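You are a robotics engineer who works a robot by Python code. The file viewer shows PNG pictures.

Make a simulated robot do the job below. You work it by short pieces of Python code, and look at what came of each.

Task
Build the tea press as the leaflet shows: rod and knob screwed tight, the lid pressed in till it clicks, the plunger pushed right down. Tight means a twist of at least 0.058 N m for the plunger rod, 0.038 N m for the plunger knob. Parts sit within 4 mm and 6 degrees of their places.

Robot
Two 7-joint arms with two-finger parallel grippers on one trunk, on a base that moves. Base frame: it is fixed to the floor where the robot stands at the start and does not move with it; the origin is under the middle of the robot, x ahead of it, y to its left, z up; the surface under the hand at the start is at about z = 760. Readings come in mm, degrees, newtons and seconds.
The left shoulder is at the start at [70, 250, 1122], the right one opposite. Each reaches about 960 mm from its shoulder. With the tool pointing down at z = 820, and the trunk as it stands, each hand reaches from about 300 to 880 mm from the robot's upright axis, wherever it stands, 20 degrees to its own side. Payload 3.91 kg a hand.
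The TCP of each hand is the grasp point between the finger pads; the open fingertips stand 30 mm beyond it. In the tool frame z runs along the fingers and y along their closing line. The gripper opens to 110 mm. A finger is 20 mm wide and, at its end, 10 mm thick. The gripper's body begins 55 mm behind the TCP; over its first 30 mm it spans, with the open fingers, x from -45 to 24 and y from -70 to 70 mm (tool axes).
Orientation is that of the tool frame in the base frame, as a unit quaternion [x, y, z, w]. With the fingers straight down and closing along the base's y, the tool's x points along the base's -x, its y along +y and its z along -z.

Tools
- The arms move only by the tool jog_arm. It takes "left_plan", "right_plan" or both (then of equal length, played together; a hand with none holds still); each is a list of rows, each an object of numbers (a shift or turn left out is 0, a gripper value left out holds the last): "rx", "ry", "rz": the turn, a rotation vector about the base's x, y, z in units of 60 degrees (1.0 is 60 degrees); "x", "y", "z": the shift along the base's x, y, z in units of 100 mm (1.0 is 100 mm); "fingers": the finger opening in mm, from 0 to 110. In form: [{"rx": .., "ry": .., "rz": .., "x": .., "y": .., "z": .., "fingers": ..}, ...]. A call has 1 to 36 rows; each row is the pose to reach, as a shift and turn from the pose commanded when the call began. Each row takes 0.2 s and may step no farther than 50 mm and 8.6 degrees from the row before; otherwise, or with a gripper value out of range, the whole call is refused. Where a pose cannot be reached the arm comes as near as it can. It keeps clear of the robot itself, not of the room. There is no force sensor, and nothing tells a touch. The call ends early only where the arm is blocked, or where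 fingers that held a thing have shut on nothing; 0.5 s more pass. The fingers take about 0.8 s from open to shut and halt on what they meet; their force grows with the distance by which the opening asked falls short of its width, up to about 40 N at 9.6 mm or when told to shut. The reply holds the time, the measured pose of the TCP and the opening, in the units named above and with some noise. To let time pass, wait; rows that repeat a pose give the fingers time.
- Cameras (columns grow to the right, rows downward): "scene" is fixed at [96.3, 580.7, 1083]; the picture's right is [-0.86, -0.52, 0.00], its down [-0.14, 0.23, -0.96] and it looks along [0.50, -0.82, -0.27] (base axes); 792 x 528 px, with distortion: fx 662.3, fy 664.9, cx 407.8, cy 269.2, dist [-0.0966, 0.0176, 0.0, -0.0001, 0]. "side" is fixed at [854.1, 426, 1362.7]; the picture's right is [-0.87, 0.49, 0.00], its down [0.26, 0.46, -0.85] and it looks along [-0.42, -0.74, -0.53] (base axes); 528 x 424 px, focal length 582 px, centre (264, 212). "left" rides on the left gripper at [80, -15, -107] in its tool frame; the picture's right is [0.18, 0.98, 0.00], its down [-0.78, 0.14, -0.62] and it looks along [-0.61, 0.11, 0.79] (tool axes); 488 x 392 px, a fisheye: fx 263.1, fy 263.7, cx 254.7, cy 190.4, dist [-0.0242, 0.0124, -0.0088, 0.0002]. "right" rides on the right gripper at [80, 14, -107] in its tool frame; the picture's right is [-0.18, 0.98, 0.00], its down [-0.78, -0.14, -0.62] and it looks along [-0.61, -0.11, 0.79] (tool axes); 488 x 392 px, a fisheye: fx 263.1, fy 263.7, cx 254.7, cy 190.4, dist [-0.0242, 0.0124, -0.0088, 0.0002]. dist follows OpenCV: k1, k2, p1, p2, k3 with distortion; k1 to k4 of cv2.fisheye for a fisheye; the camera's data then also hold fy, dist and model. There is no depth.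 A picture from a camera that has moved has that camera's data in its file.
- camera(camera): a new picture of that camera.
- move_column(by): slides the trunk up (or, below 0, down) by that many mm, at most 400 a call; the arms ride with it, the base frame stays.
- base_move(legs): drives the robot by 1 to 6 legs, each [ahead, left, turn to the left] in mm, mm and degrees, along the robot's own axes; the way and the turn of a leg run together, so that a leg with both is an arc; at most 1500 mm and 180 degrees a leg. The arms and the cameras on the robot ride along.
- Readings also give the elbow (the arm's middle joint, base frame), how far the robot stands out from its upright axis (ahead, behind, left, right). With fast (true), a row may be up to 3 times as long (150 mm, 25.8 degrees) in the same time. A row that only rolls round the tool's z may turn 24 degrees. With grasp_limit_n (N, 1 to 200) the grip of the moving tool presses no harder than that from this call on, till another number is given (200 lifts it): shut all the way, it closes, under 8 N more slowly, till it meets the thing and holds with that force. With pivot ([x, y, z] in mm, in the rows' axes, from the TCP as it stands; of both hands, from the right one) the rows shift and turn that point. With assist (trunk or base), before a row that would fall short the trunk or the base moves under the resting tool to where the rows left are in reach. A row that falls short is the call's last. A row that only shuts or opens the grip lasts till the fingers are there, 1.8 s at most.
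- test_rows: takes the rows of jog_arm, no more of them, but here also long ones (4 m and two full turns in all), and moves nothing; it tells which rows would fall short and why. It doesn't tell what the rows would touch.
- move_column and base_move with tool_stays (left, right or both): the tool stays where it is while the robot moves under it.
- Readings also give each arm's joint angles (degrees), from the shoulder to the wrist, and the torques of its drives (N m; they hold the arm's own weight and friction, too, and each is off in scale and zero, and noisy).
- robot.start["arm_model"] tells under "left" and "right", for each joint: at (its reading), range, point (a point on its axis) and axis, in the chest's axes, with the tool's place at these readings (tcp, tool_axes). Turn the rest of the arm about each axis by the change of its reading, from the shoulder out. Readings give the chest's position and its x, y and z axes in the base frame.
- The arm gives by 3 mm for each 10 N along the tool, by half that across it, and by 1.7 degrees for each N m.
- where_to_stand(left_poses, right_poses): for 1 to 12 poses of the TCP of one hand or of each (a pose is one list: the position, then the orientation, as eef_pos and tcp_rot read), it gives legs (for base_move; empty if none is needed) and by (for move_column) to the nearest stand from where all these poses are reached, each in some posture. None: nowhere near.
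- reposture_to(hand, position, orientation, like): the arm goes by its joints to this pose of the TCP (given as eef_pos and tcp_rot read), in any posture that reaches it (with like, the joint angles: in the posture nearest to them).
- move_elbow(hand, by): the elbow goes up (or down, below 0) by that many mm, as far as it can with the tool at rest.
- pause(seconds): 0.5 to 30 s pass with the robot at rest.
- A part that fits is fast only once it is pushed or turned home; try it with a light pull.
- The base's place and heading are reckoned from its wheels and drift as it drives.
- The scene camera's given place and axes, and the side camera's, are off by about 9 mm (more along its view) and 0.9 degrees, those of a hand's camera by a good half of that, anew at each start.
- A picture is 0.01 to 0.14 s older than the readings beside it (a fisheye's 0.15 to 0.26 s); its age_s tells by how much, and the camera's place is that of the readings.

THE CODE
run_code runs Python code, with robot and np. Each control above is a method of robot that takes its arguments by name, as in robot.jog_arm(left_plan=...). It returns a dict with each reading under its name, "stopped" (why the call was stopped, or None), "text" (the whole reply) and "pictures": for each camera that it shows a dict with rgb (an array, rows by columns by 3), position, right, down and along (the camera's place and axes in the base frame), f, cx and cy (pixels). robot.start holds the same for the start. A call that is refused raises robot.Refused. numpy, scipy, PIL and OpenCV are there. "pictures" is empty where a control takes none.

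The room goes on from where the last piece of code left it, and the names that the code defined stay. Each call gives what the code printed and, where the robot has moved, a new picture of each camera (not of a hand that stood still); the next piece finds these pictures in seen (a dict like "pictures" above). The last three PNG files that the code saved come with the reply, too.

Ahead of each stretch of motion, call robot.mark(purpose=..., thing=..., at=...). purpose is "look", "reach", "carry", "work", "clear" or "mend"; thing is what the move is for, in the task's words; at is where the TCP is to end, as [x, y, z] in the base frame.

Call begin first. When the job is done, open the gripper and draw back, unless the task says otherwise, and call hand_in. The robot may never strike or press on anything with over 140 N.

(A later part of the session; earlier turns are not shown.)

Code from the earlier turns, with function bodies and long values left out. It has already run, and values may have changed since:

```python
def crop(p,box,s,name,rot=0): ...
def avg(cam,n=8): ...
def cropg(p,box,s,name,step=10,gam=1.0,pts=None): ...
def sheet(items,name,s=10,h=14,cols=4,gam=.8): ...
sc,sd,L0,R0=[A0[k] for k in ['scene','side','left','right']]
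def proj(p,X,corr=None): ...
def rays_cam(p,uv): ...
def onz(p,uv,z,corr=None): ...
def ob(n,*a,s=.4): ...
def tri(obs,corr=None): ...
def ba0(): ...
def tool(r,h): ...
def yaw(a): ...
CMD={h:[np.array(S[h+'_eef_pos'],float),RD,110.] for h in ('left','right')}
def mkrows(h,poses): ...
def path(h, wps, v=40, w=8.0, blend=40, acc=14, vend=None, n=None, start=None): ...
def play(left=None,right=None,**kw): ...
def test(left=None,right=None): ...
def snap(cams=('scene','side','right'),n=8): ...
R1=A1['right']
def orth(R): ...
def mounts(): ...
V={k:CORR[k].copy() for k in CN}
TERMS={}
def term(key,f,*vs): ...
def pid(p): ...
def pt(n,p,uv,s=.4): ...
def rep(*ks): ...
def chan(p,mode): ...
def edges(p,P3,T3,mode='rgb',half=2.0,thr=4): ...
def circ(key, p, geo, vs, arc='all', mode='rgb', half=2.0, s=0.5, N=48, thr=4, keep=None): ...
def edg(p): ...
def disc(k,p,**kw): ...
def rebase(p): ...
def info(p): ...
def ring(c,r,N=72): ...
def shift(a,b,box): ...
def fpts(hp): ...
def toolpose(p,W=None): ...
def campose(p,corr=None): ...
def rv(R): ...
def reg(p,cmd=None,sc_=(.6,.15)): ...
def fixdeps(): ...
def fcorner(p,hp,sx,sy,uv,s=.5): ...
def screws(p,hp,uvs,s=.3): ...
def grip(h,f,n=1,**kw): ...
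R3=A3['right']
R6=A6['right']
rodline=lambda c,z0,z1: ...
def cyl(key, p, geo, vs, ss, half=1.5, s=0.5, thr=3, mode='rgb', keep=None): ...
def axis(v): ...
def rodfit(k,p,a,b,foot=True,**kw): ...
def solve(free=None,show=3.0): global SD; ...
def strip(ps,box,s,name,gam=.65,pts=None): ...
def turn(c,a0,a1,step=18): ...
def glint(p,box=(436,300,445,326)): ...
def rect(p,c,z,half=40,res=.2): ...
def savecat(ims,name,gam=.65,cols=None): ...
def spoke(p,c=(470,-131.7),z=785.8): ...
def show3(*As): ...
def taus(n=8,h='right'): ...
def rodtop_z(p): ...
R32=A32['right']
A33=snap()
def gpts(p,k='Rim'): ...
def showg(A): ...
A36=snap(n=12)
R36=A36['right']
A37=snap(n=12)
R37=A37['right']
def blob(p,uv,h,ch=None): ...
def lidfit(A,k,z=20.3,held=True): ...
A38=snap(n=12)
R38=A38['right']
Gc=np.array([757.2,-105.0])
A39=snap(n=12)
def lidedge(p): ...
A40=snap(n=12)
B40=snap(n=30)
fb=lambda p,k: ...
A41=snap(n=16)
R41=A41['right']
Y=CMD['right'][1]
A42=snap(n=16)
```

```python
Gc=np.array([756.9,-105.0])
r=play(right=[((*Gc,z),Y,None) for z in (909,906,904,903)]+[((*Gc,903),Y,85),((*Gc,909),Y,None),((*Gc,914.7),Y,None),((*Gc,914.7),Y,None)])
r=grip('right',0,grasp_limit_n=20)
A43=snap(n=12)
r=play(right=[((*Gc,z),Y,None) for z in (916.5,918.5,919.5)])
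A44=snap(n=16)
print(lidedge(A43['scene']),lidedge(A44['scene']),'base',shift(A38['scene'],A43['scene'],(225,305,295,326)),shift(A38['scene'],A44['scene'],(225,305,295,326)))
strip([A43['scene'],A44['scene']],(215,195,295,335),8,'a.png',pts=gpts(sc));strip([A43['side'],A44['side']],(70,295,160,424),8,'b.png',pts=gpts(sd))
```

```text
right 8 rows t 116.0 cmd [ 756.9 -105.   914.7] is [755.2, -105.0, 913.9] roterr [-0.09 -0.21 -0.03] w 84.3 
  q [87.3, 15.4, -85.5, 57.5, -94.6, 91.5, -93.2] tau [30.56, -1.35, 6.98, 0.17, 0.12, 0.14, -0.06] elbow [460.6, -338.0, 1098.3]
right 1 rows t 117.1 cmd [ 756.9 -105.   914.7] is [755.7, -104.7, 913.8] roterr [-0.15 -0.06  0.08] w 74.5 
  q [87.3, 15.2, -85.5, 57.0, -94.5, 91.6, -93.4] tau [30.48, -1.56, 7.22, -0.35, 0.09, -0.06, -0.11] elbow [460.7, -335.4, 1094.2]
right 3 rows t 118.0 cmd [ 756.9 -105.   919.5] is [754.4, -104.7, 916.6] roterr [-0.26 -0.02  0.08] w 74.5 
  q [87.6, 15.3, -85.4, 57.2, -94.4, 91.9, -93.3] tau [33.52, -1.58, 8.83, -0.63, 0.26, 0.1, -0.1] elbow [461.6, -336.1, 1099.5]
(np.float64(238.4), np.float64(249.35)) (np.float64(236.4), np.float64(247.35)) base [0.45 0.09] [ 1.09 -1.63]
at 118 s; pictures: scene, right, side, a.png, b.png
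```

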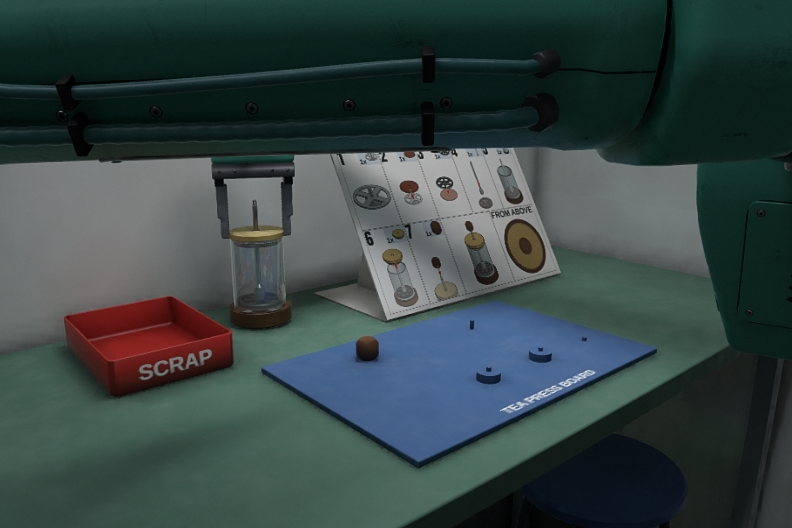

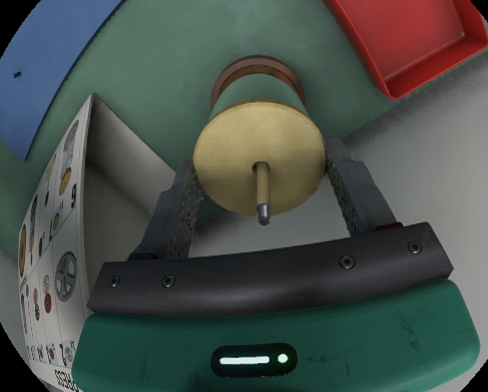

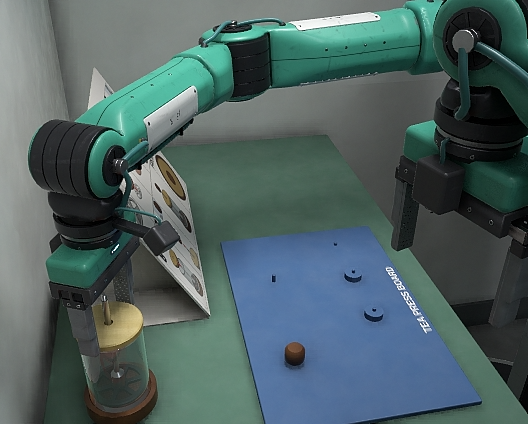

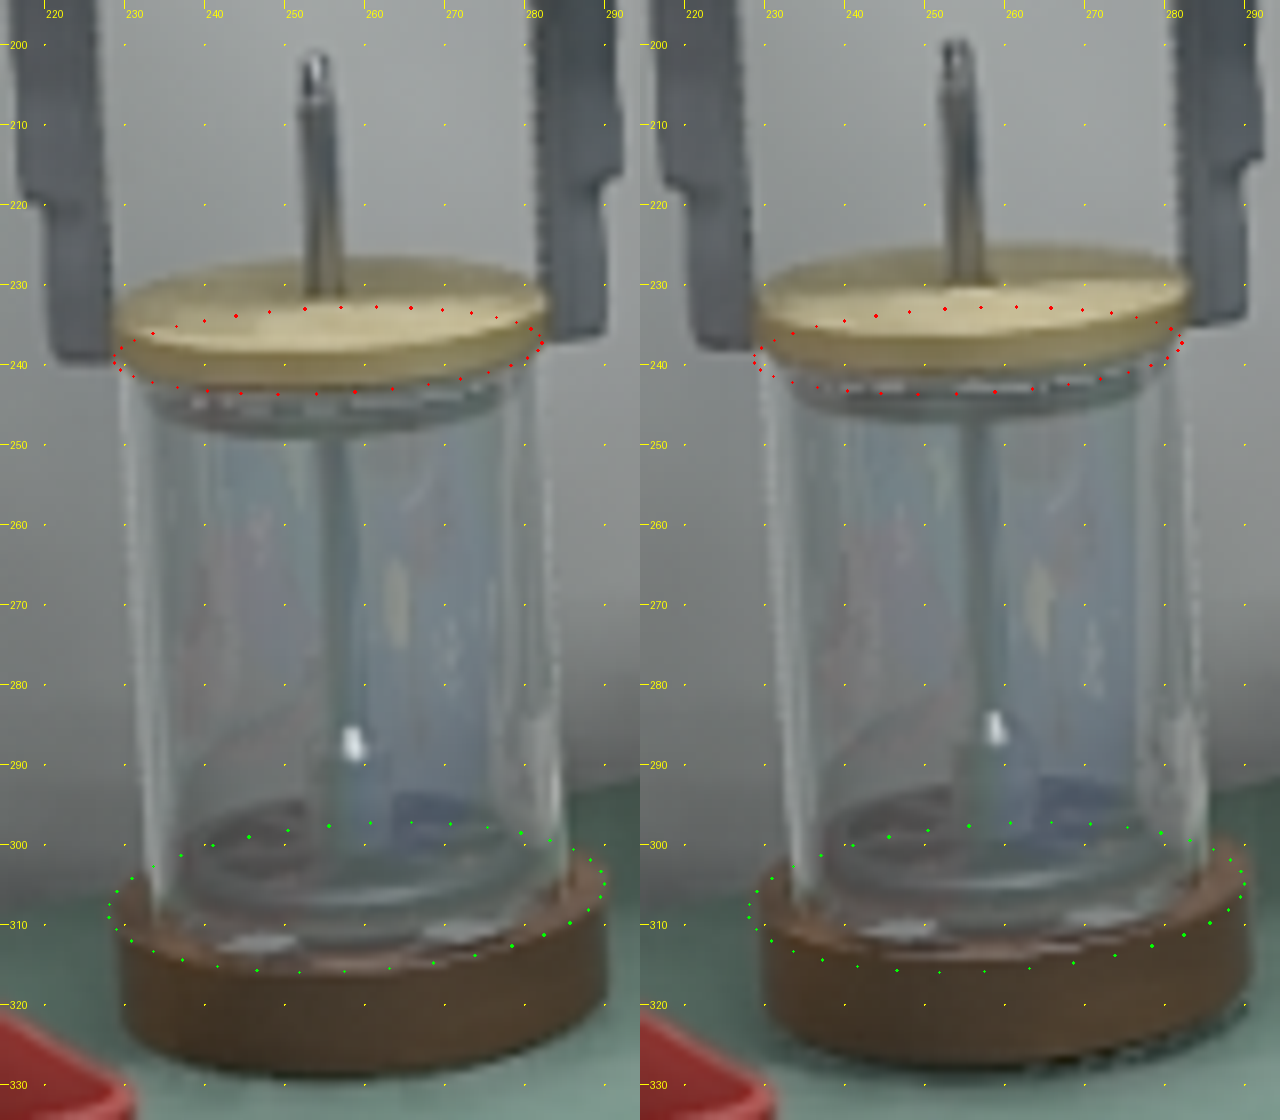

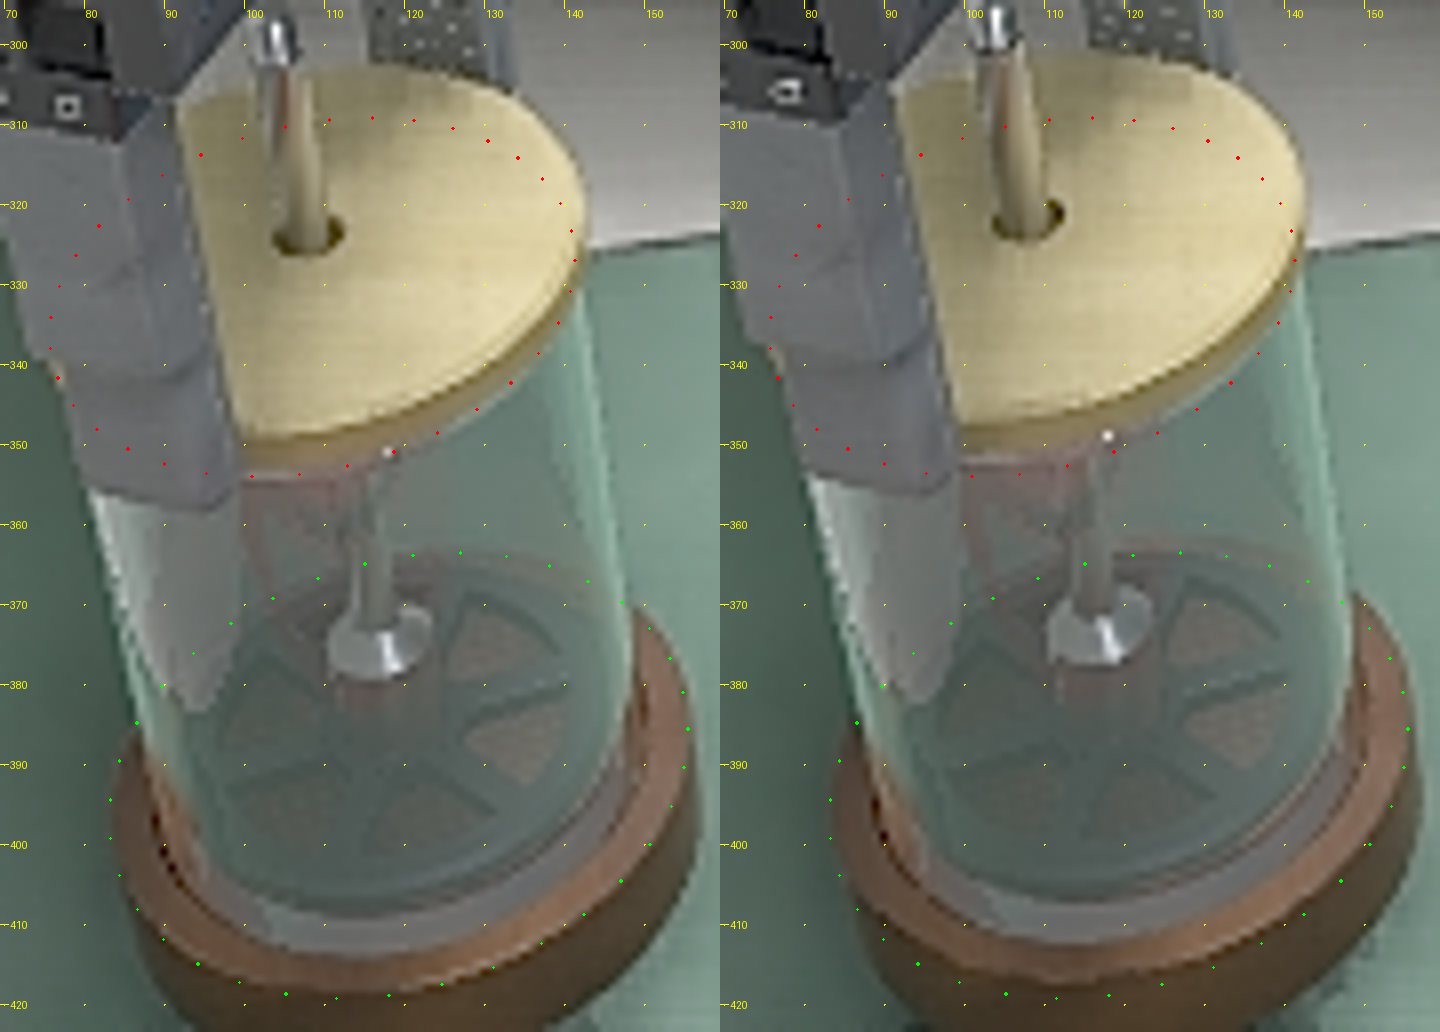

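```python
r=play(right=[((*Gc,z),Y,None) for z in (917,914.5,913.5)]+[((*Gc,913.5),Y,83),((*Gc,921),Y,None),((*Gc,928),Y,None),((*Gc,928.5),Y,None),((*Gc,928.5),Y,50)])
A45=snap(n=12)
r=play(right=path('right',[((*Gc,920),None,None,4),((*Gc,894),None,None,6)],blend=2,acc=5))
A46=snap(n=16)
print(lidedge(A45['scene']),lidedge(A46['scene']),'base',shift(A38['scene'],A45['scene'],(225,305,295,326)),shift(A38['scene'],A46['scene'],(225,305,295,326)))
strip([A45['scene'],A46['scene']],(215,195,295,335),8,'a.png',pts=gpts(sc));strip([A45['side'],A46['side']],(70,295,160,424),8,'b.png',pts=gpts(sd))
```

```text
right 8 rows t 121.3 cmd [ 756.9 -105.   928.5] is [757.6, -102.9, 927.2] roterr [-0.23  0.34 -0.03] w 50.1 
  q [88.4, 14.8, -85.2, 56.4, -93.9, 92.9, -93.6] tau [30.46, -1.17, 7.25, -0.21, 0.29, 0.04, -0.07] elbow [462.0, -335.4, 1104.8]
right 8 rows t 123.1 cmd [ 756.9 -105.   894. ] is [754.8, -105.3, 922.2] roterr [-0.34 -0.23 -0.03] w 50.2 
  q [87.6, 14.4, -85.4, 55.2, -94.4, 91.9, -94.4] tau [-8.61, -4.02, -8.13, -0.78, 0.92, -0.59, -0.2] elbow [463.2, -331.8, 1098.9]
(np.float64(238.4), np.float64(249.35)) (np.float64(238.45), np.float64(249.4)) base [0.2  0.21] [0.36 0.32]
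at 123 s; pictures: scene, right, left, side, a.png, b.png
```

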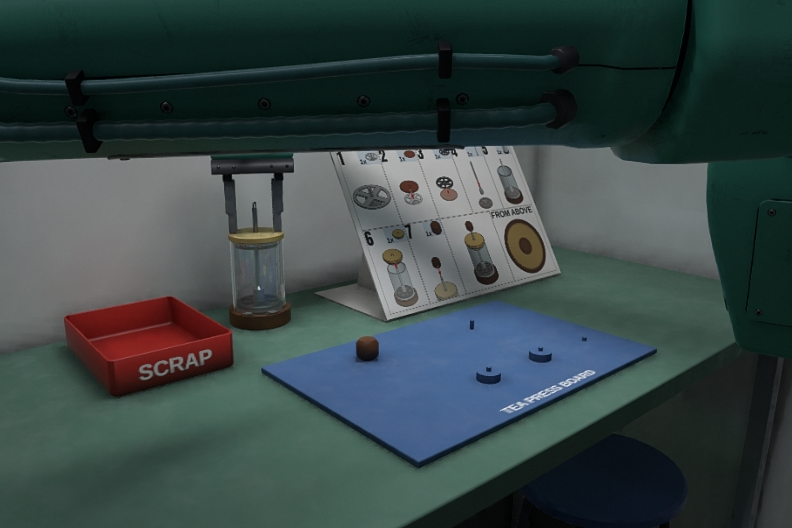

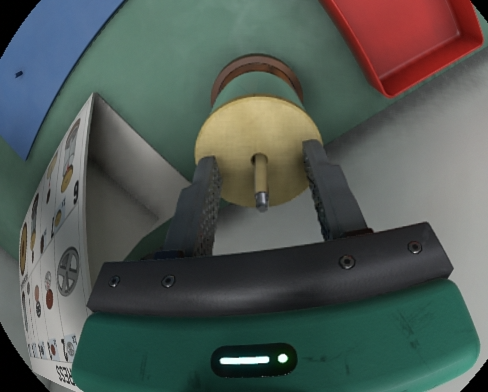

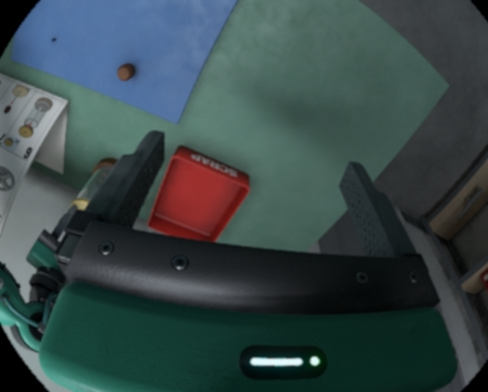

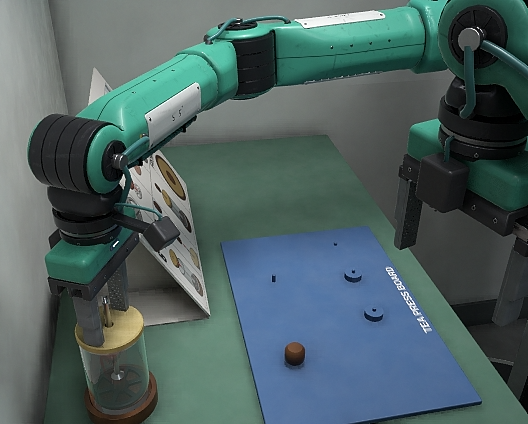

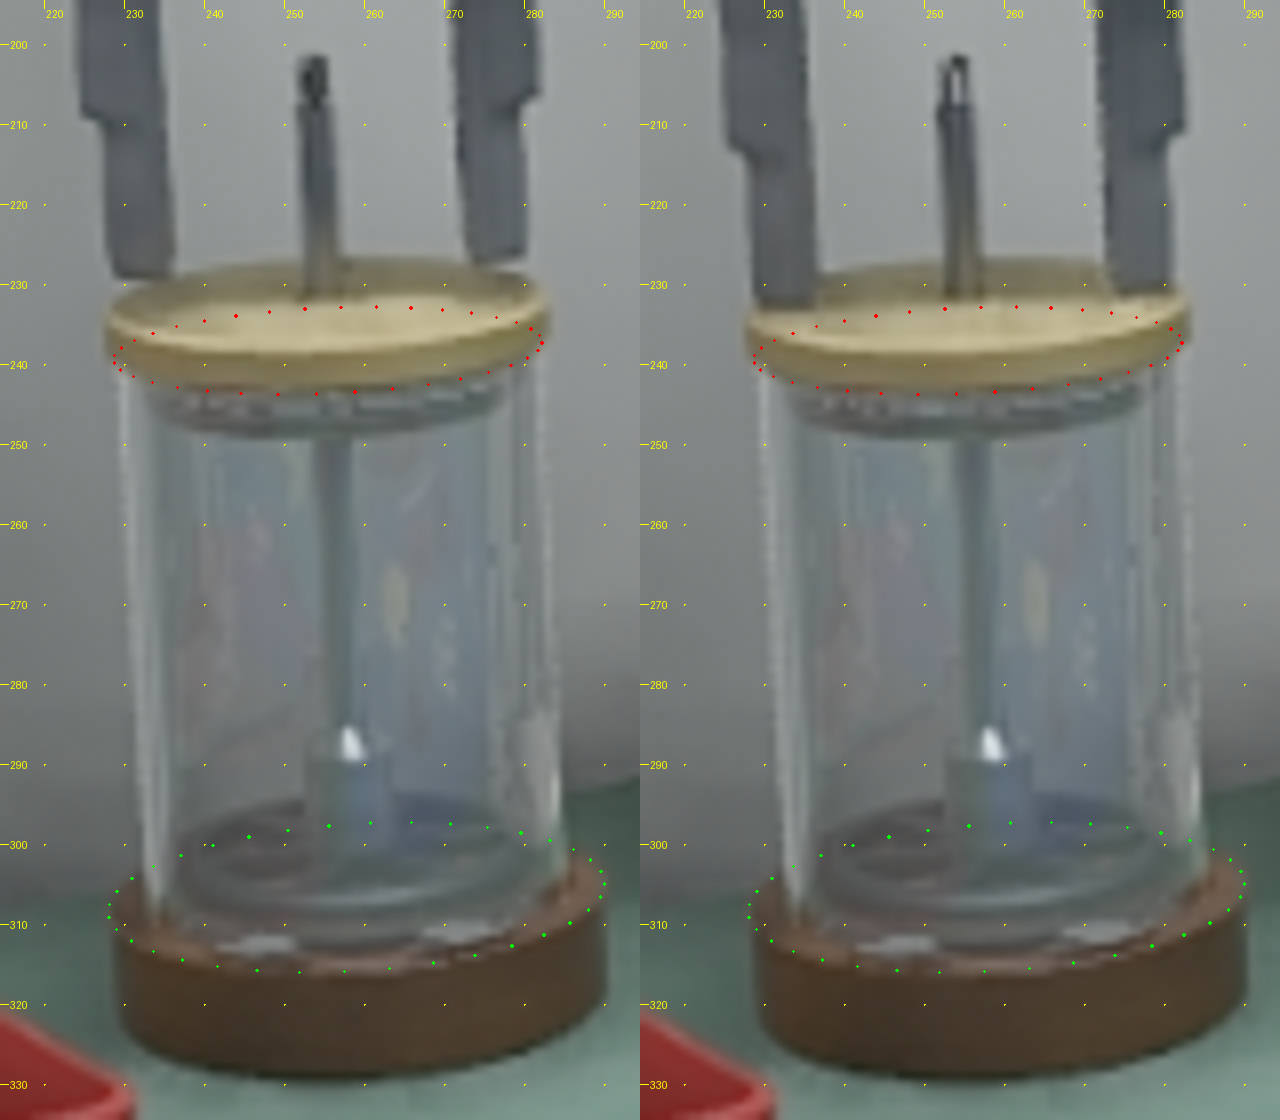

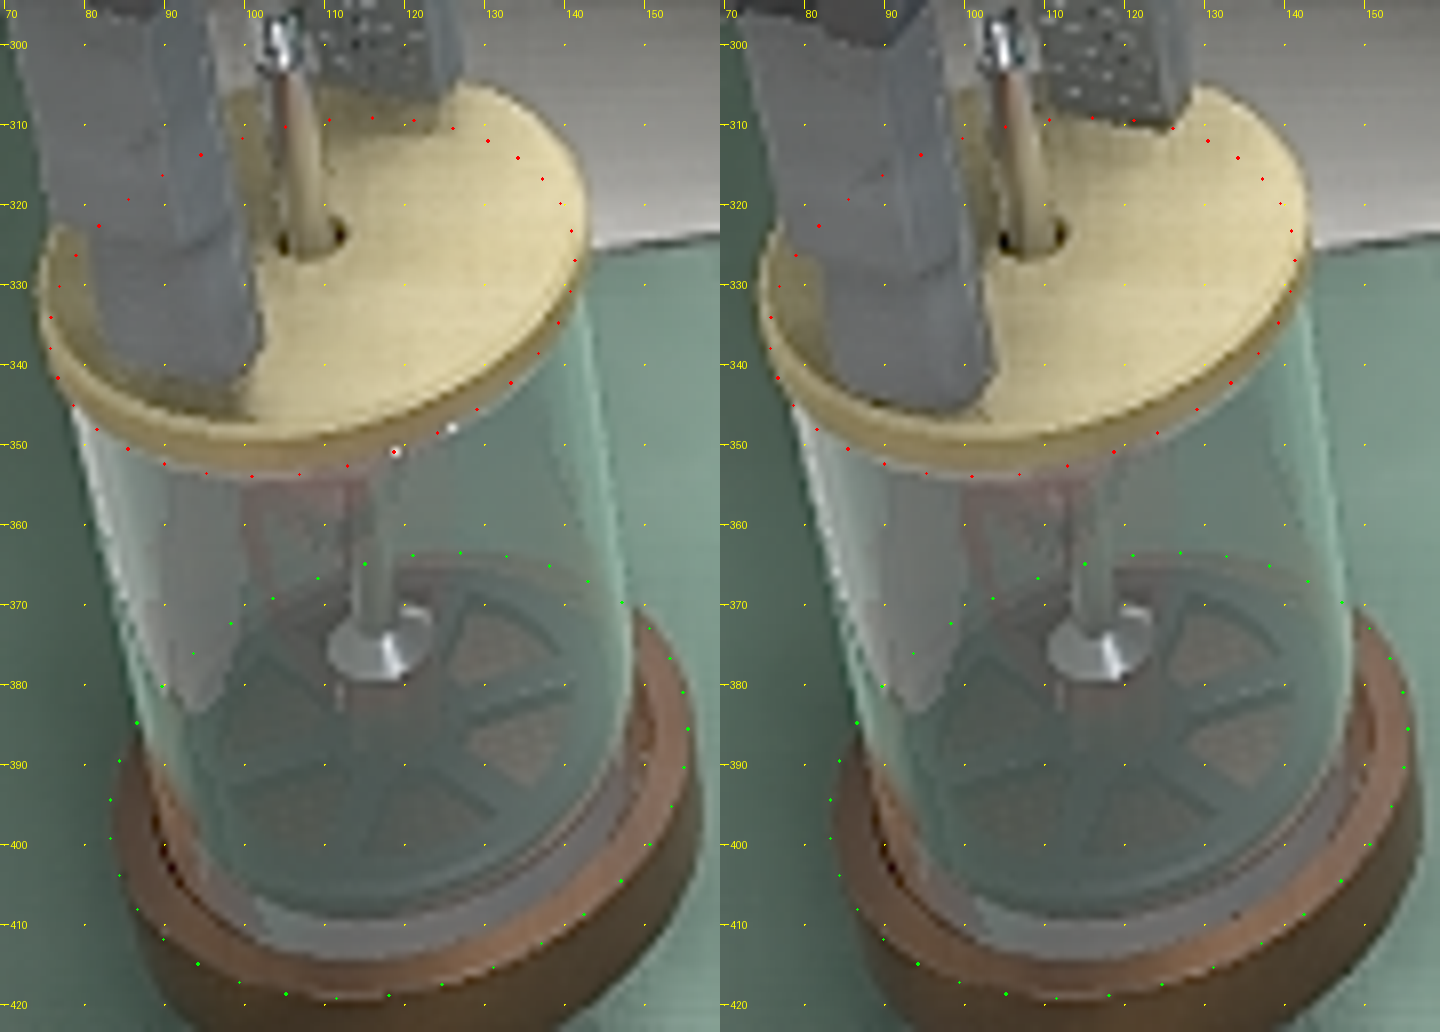

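```python
W=np.r_[onz(sd,[(42,420),(57,320)],760.8),onz(R32,[(333,32),(322,112),(309,188)],760.8)]
print('wall dist',(W[:,:2]-[754,-103])@np.array([.951,-.309]))
rep('knob')
g=np.r_[V['knob'][:2]+[1.3,-1.2],802]
robot.mark(purpose='reach',thing='plunger knob',at=g.tolist())
pp=path('right',[((*Gc,1000),None,None,26),((670,-92,985),yaw(-15),48,42),((g[0],g[1],865),yaw(30),46,40),(g,None,None,18)],blend=30,acc=10)
print([q[0].round().tolist() for q in pp])
r=play(right=pp)
```

```text
wall dist [97.92 97.1  96.54 96.73 98.55]
knob [528.16 -49.31 792.88] +- None
[[757.0, -105.0, 899.0], [757.0, -105.0, 912.0], [757.0, -105.0, 934.0], [757.0, -105.0, 959.0], [754.0, -105.0, 984.0], [734.0, -102.0, 996.0], [712.0, -98.0, 992.0], [690.0, -95.0, 988.0], [668.0, -91.0, 979.0], [644.0, -84.0, 963.0], [621.0, -77.0, 943.0], [597.0, -70.0, 923.0], [573.0, -63.0, 902.0], [550.0, -57.0, 882.0], [533.0, -52.0, 858.0], [529.0, -51.0, 837.0], [529.0, -51.0, 820.0], [529.0, -51.0, 807.0], [529.0, -51.0, 802.0]]
right 19 rows t 127.3 cmd [529.46 -50.51 802.  ] is [528.9, -48.3, 800.8] roterr [-0.11 -0.03 -0.34] w 47.2 
  q [77.1, 25.7, -92.4, 103.1, -103.5, 84.9, -131.5] tau [22.69, -0.83, 8.31, 1.8, 0.06, 0.05, -0.02] elbow [433.0, -403.3, 1031.6]
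at 127 s; pictures: scene, right, side
```

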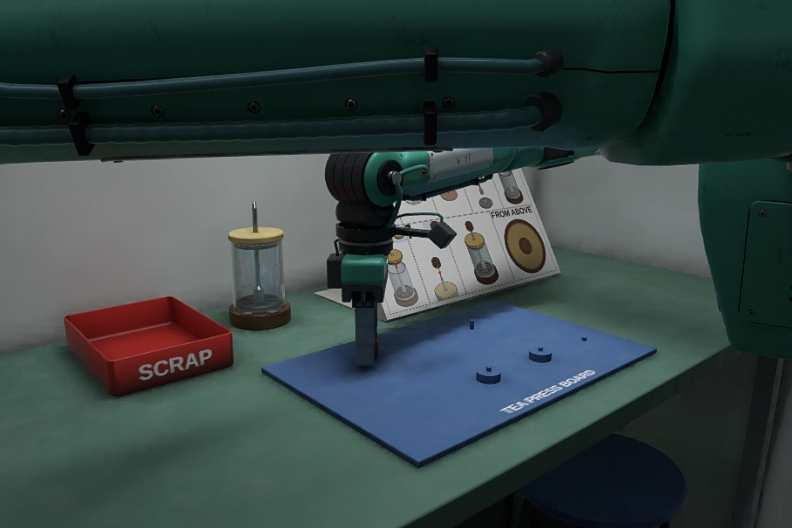

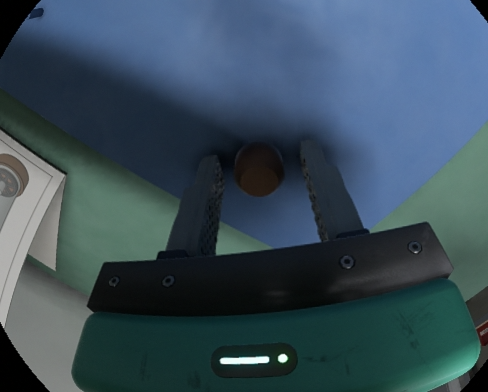

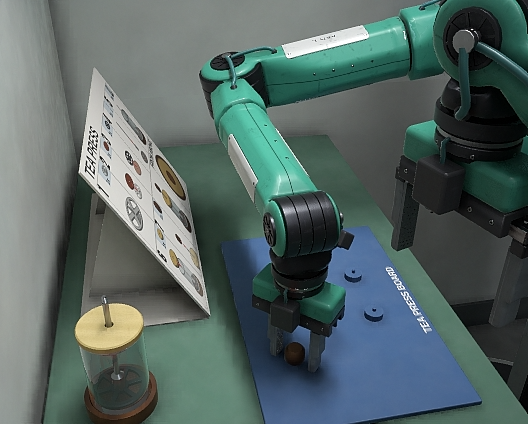

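```python
A47=snap(n=14);R47=A47['right'];reg(R47,sc_=(1.2,.15));solve([R47['key']])
V['KT']=np.r_[V['knob'],9.5]
for hf in (2,1.1):
    for p in (R3,R6,R1,sd): circ('KT',p,lambda V:(V['KT'][:3],V['KT'][3]),['KT'],half=hf,N=32,thr=2)
    solve(['KT'])
for hf in (3.5,1.2):
    circ('KT',R47,lambda V:(V['KT'][:3],V['KT'][3]),['KT'],half=hf,N=32,thr=1.5);solve([R47['key']])
rep('KT',R47['key']);t,R=toolpose(R47);print('in tool',(V['KT'][:3]-t)@R)
lidfit(A47,'L47',np.array([754,-103,891]),held=False)
V['Rod47']=np.array([754,-103,790.3,0,0]);term('Rod47',lambda V:np.r_[(V['Rod47'][2]-790.3)/.1,V['Rod47'][3:]/.4,(V['Rod47'][:2]-V['L47'][:2])/.8],'Rod47','L47')
for hf in (1.8,1.1):
    rodfit('Rod47',A47['scene'],110,132,foot=False,half=hf);rodfit('Rod47',A47['side'],106,132,foot=False,half=hf);solve(['Rod47'])
tip=V['Rod47'][:3]+axis(V['Rod47'])*143.8;rep('Rod47');print('tip',tip)
cropg(R47,(190,110,330,220),9,'a.png',gam=.6,pts=edg(R47))
cropg(A47['scene'],(315,265,415,375),9,'b.png',gam=.6,pts=[proj(sc,fpts(R47))])
sheet([(A47['scene'],proj(sc,tip)[0]+[0,12],edg(A47['scene'])+[proj(sc,tip)]),(A47['side'],proj(sd,tip)[0]+[2,12],edg(A47['side'])+[proj(sd,tip)])],'c.png',s=15,h=22,cols=2)
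```

```text
cost 2.0 n 12 its 2
cost 10.6 n 100 its 2
cost 8.3 n 100 its 1
cost 17.5 n 41 its 3
  big c KT all right60 1.871358492362245
cost 5.6 n 39 its 1
KT [528.14 -49.43 793.22   9.99] +- None
Tright60 [-1.07  2.53 -0.75 -0.06 -0.02 -0.22] +- [0.25 0.12 0.36 0.1  0.1  0.11]
in tool [ 0.94 -1.13  8.03]
cost 4.7 n 47 its 2
cost 4.8 n 48 its 0
L47 [ 754.21 -103.13  891.37   38.85    8.  ] +- [0.16 0.3  0.18 0.05 1.  ]
lid-rim [-0.95  0.46  9.1 ]
cost 1.2 n 48 its 2
cost 1.6 n 48 its 1
Rod47 [ 754.47 -102.7   790.3     0.07    0.18] +- [0.55 0.59 0.1  0.26 0.28]
tip [ 754.64 -102.24  934.1 ]
at 127 s; pictures: a.png, b.png, c.png
```

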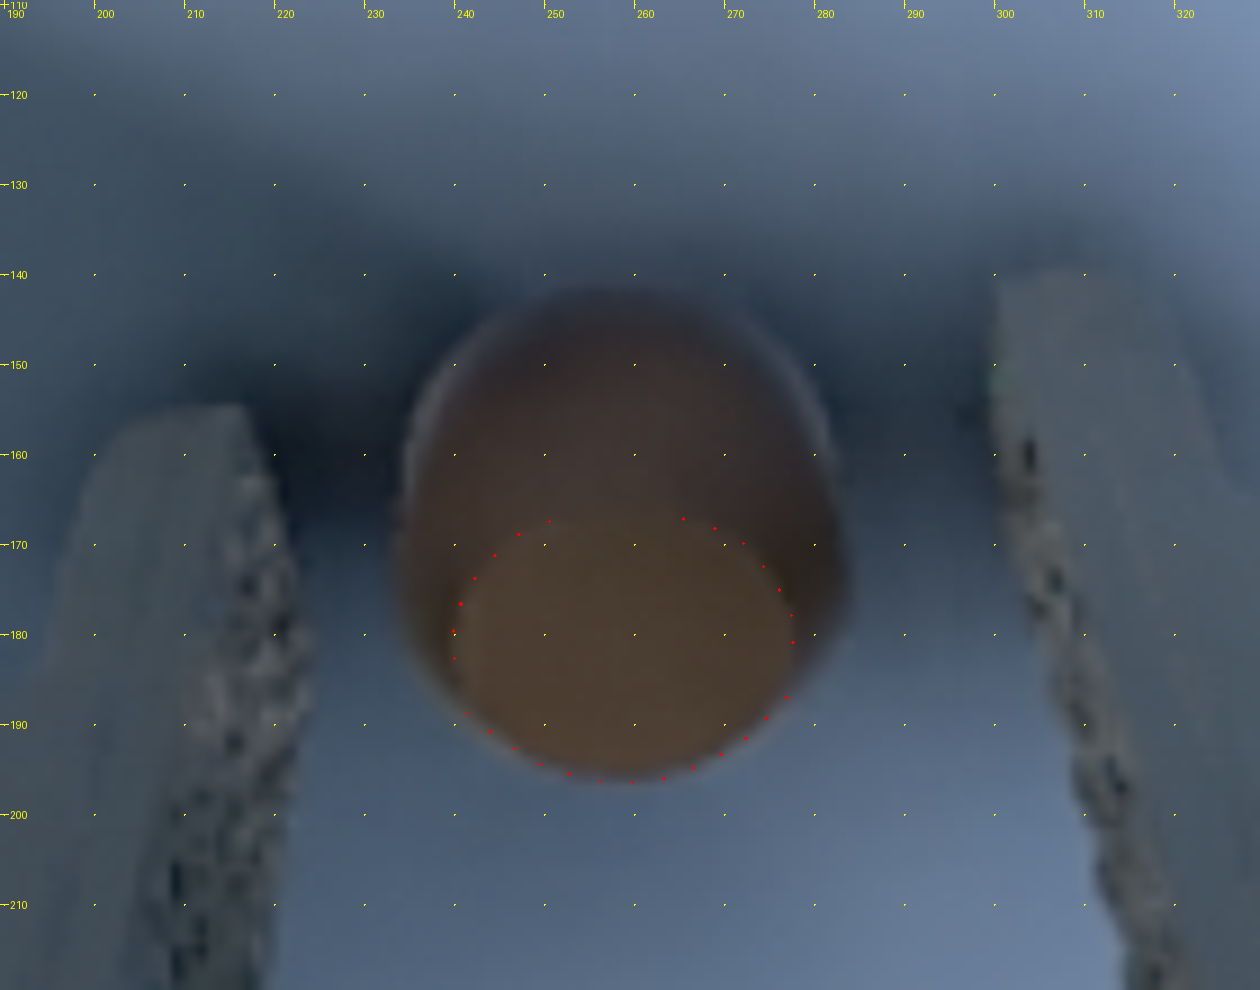

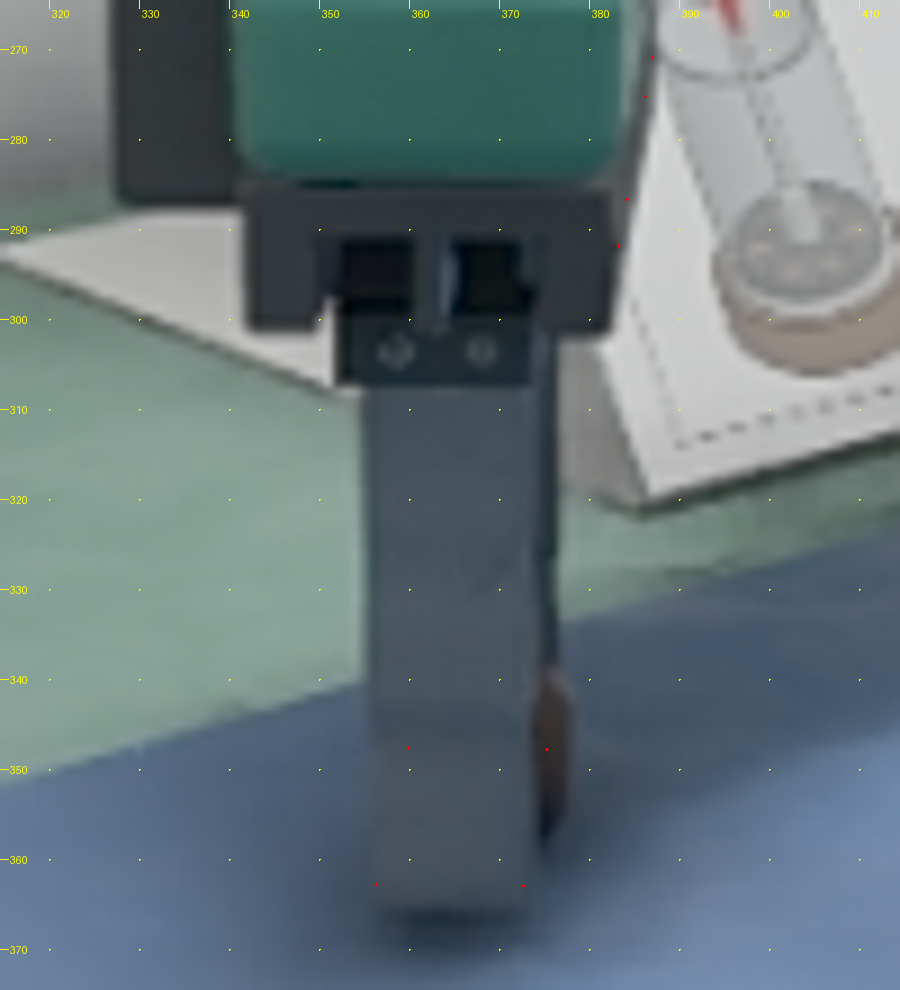

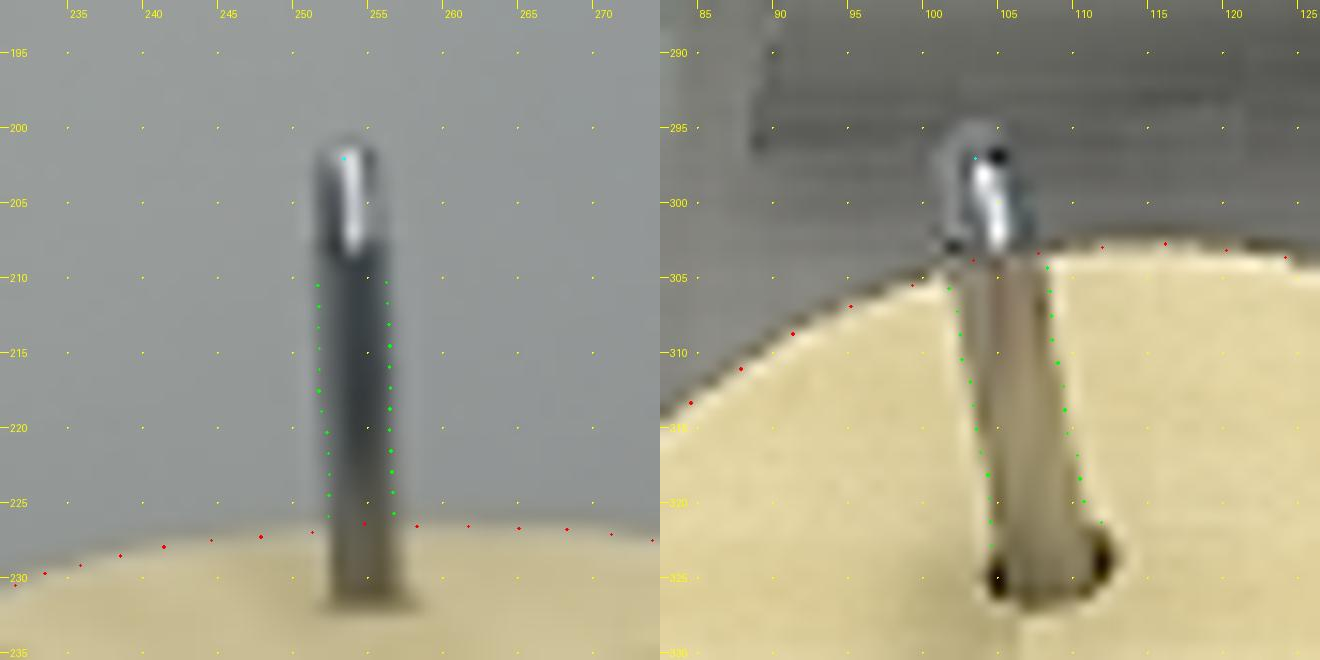

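```python
g=CMD['right'][0]+R@[.85,-.9,0];Y=CMD['right'][1]
r=play(right=[(g,Y,None),(g,Y,0)],grasp_limit_n=200)
if 22<r['right_gripper_width']<30:
    Gc=np.array([756.3,-103.3])
    robot.mark(purpose='carry',thing='plunger knob',at=[*Gc,962])
    pp=path('right',[(g+[0,0,50],None,None,22),((690,-85,998),None,None,40),((*Gc,998),None,None,25),((*Gc,974),None,None,12)],blend=35,acc=10)
    r=play(right=pp)
```

```text
right 2 rows t 128.5 cmd [529.17 -51.71 802.  ] is [528.3, -50.2, 801.9] roterr [ 0.    0.   -0.09] w 26.9 
  q [77.1, 25.8, -92.4, 103.1, -103.4, 85.0, -131.6] tau [24.28, -1.15, 8.44, 0.71, 0.2, -0.01, -0.14] elbow [433.0, -403.3, 1031.6]
right 14 rows t 131.6 cmd [ 756.3 -103.3  974. ] is [754.4, -102.2, 972.6] roterr [ 0.    0.   -0.09] w 26.9 
  q [91.8, 14.9, -84.5, 56.9, -92.1, 95.9, -167.8] tau [30.98, -1.7, 7.04, -0.58, 0.19, 0.01, -0.04] elbow [460.2, -334.4, 1129.6]
at 132 s; pictures: scene, right, side
```

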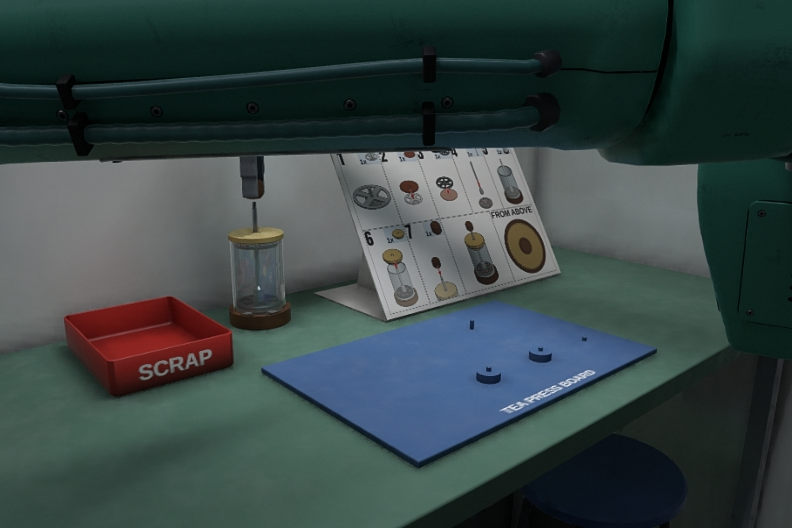

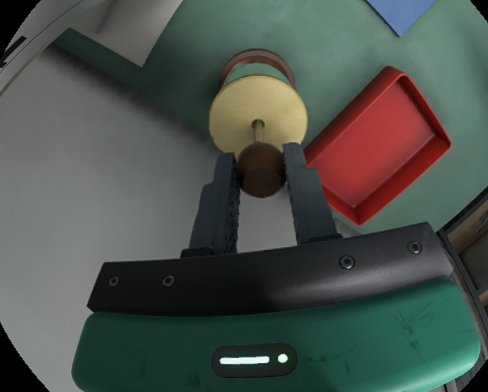

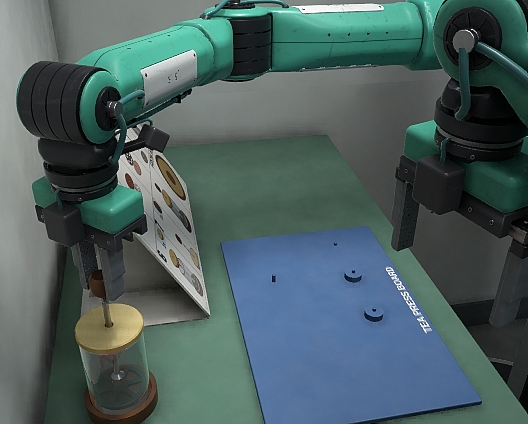

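```python
A48=snap(n=14);R48=A48['right'];reg(R48,sc_=(1.2,.15));solve([R48['key']])
t,R=toolpose(R48);V['K48']=t+R@[0,0,8]
for hf in (2.5,1.2):
    circ('FBL47',R48,lambda V:(V['L47'][:3]-[0,0,V['FB'][0]],V['FB'][1]),['L47'],'near',mode='rb',half=hf,N=72)
    circ('L47',R48,lambda V:(V['L47'][:3],V['L47'][3]),['L47'],'far',mode='rb',half=hf,N=72,keep=lambda uv:uv[:,1]<138)
    circ('K48',R48,lambda V:(V['K48'],V['KT'][3]),['K48'],half=hf,N=32,thr=1.5)
    circ('K48',A48['side'],lambda V:(V['K48'],V['KT'][3]),['K48'],half=hf,N=32,thr=2)
    solve(['K48',R48['key']])
t,R=toolpose(R48);print('knob-tip',V['K48']-tip,'in tool',(V['K48']-t)@R,V[R48['key']])
ln=rodline(tip,895,970)
cropg(R48,(190,60,330,220),7,'a.png',gam=.7,pts=edg(R48)+[proj(R48,ln)])
cropg(A48['side'],(60,245,150,335),12,'b.png',gam=.8,pts=edg(A48['side'])+[proj(sd,ln),proj(sd,ring([*tip[:2],V['K48'][2]-20.5],14))])
cropg(A48['scene'],(225,165,285,240),14,'c.png',gam=.8,pts=[proj(sc,ln),proj(sc,ring([*tip[:2],V['K48'][2]-20.5],14)),proj(sc,ring([*tip[:2],V['K48'][2]-25.7],10))])
```

```text
cost 1.6 n 12 its 3
cost 54.6 n 110 its 3
  big c K48 all side64 2.1574734667055258
cost 24.7 n 105 its 3
knob-tip [-0.86  0.35 32.63] in tool [0.57 0.29 7.17] [-1.89  1.46 -0.1  -0.15 -0.17 -0.13]
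at 132 s; pictures: a.png, b.png, c.png
```

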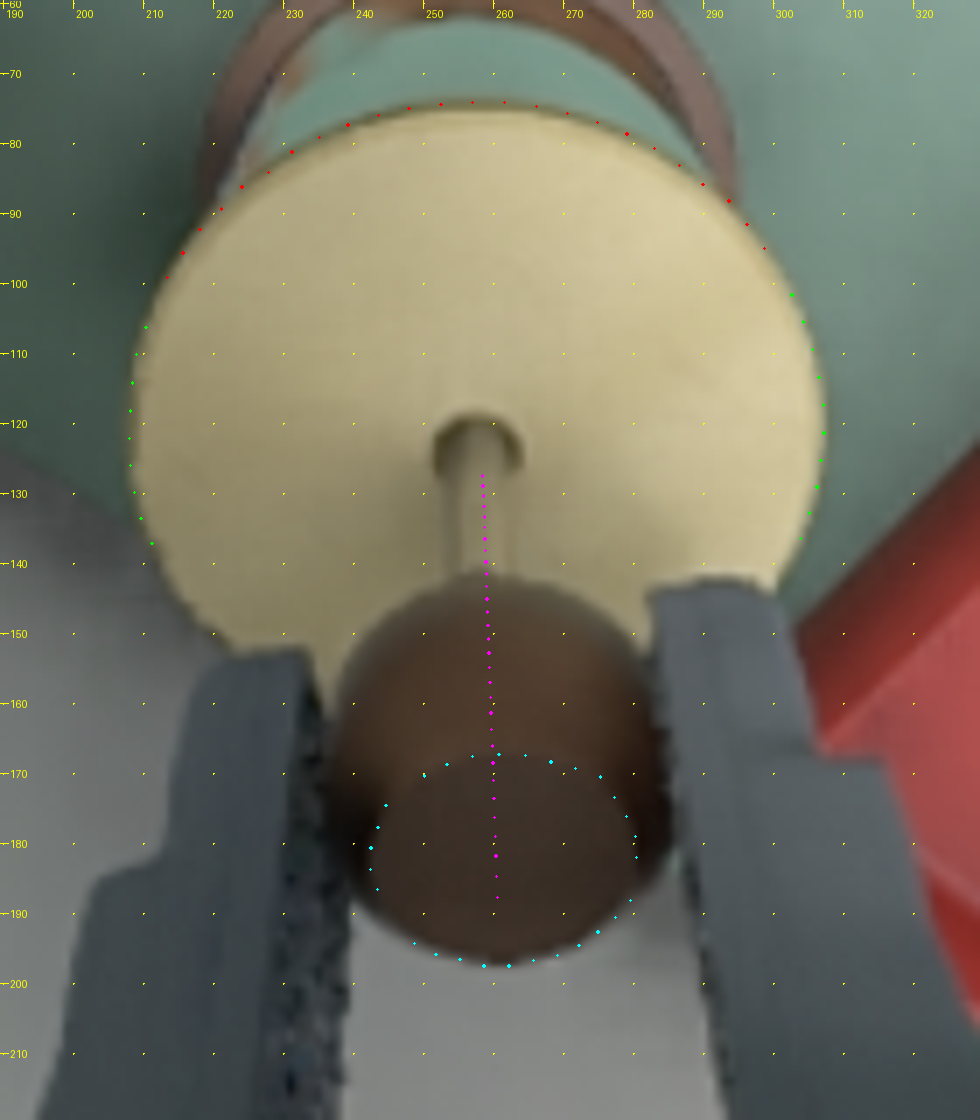

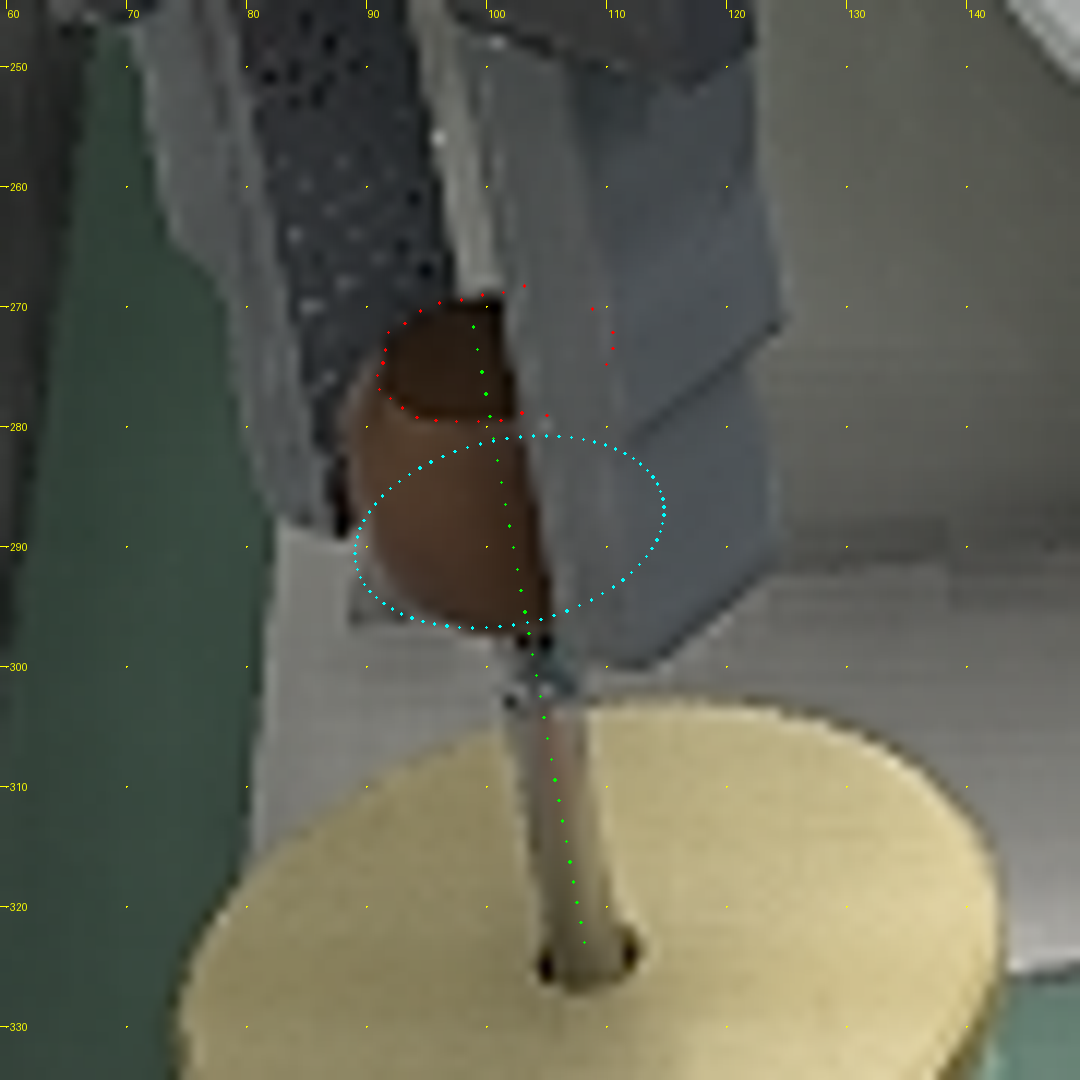

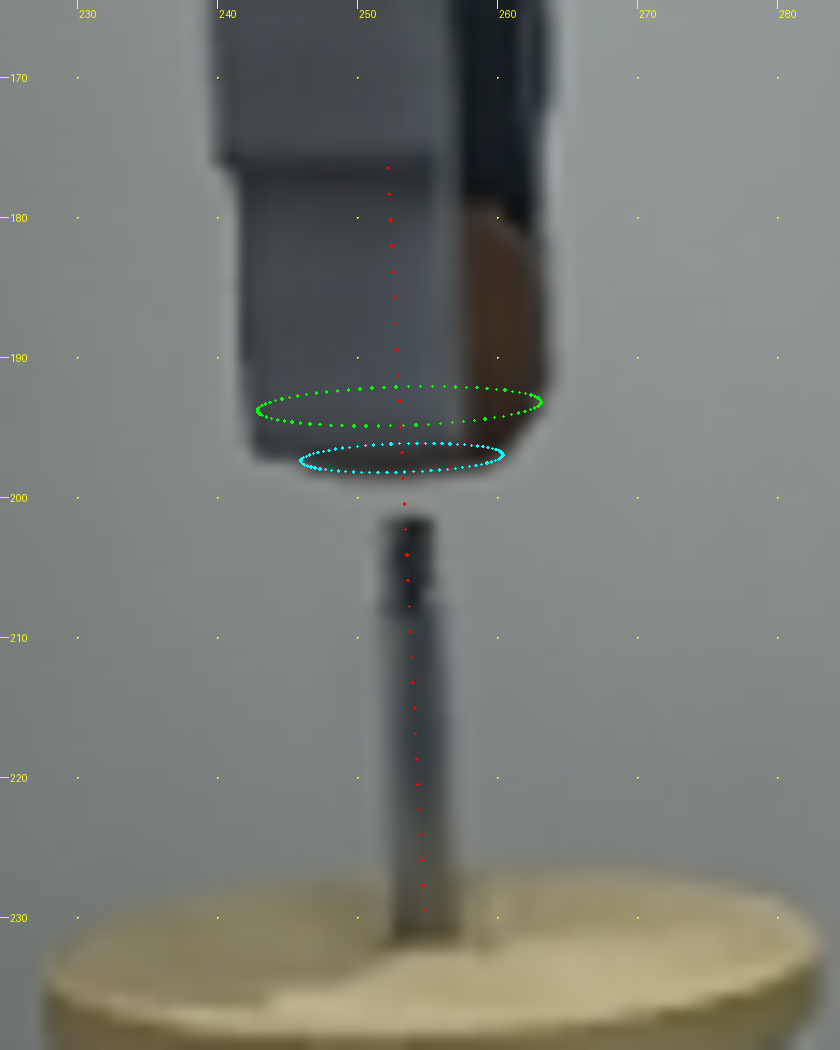

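```python
Gc=np.array([756.7,-103.6])
r=play(right=path('right',[((*Gc,971.5),None,None,3),((*Gc,958),None,None,4)],blend=1,acc=4))
A49=snap(n=14)
def kb(p):
    # row of the knob's underside in the scene picture, beside the rod
    a=p['f32'][195:220].mean(2);pr=np.c_[a[:,248:251],a[:,258:260]].mean(1);lo=pr[:3].mean();hi=pr[-4:].mean()
    return round(195-.5+np.clip((hi-pr)/(hi-lo),0,1).sum(),2)
def spk(A): return spoke(A['side'],(754.2,-103),790.5)
def showk(*As):
    strip([a['scene'] for a in As],(222,172,286,245),7.5,'a.png',gam=.8);strip([a['side'] for a in As],(72,255,162,424),5.4,'b.png',gam=.8);strip([a['right'] for a in As],(200,60,320,210),4,'c.png')
print(kb(A48['scene']),kb(A49['scene']),[spk(a) for a in (A36,A47,A48,A49)])
showk(A47,A48,A49)
```

```text
right 6 rows t 133.3 cmd [ 756.7 -103.6  958. ] is [754.1, -103.0, 962.5] roterr [-0.22 -0.06 -0.34] w 26.9 
  q [91.0, 14.7, -84.8, 56.3, -92.5, 95.0, -168.2] tau [23.16, -2.95, 4.2, -0.39, 0.34, -0.26, -0.12] elbow [463.0, -329.9, 1123.8]
198.22 206.64 [np.float64(-6.7), np.float64(-7.8), np.float64(-7.6), np.float64(-7.6)]
at 133 s; pictures: scene, right, side, a.png, b.png, c.png
```

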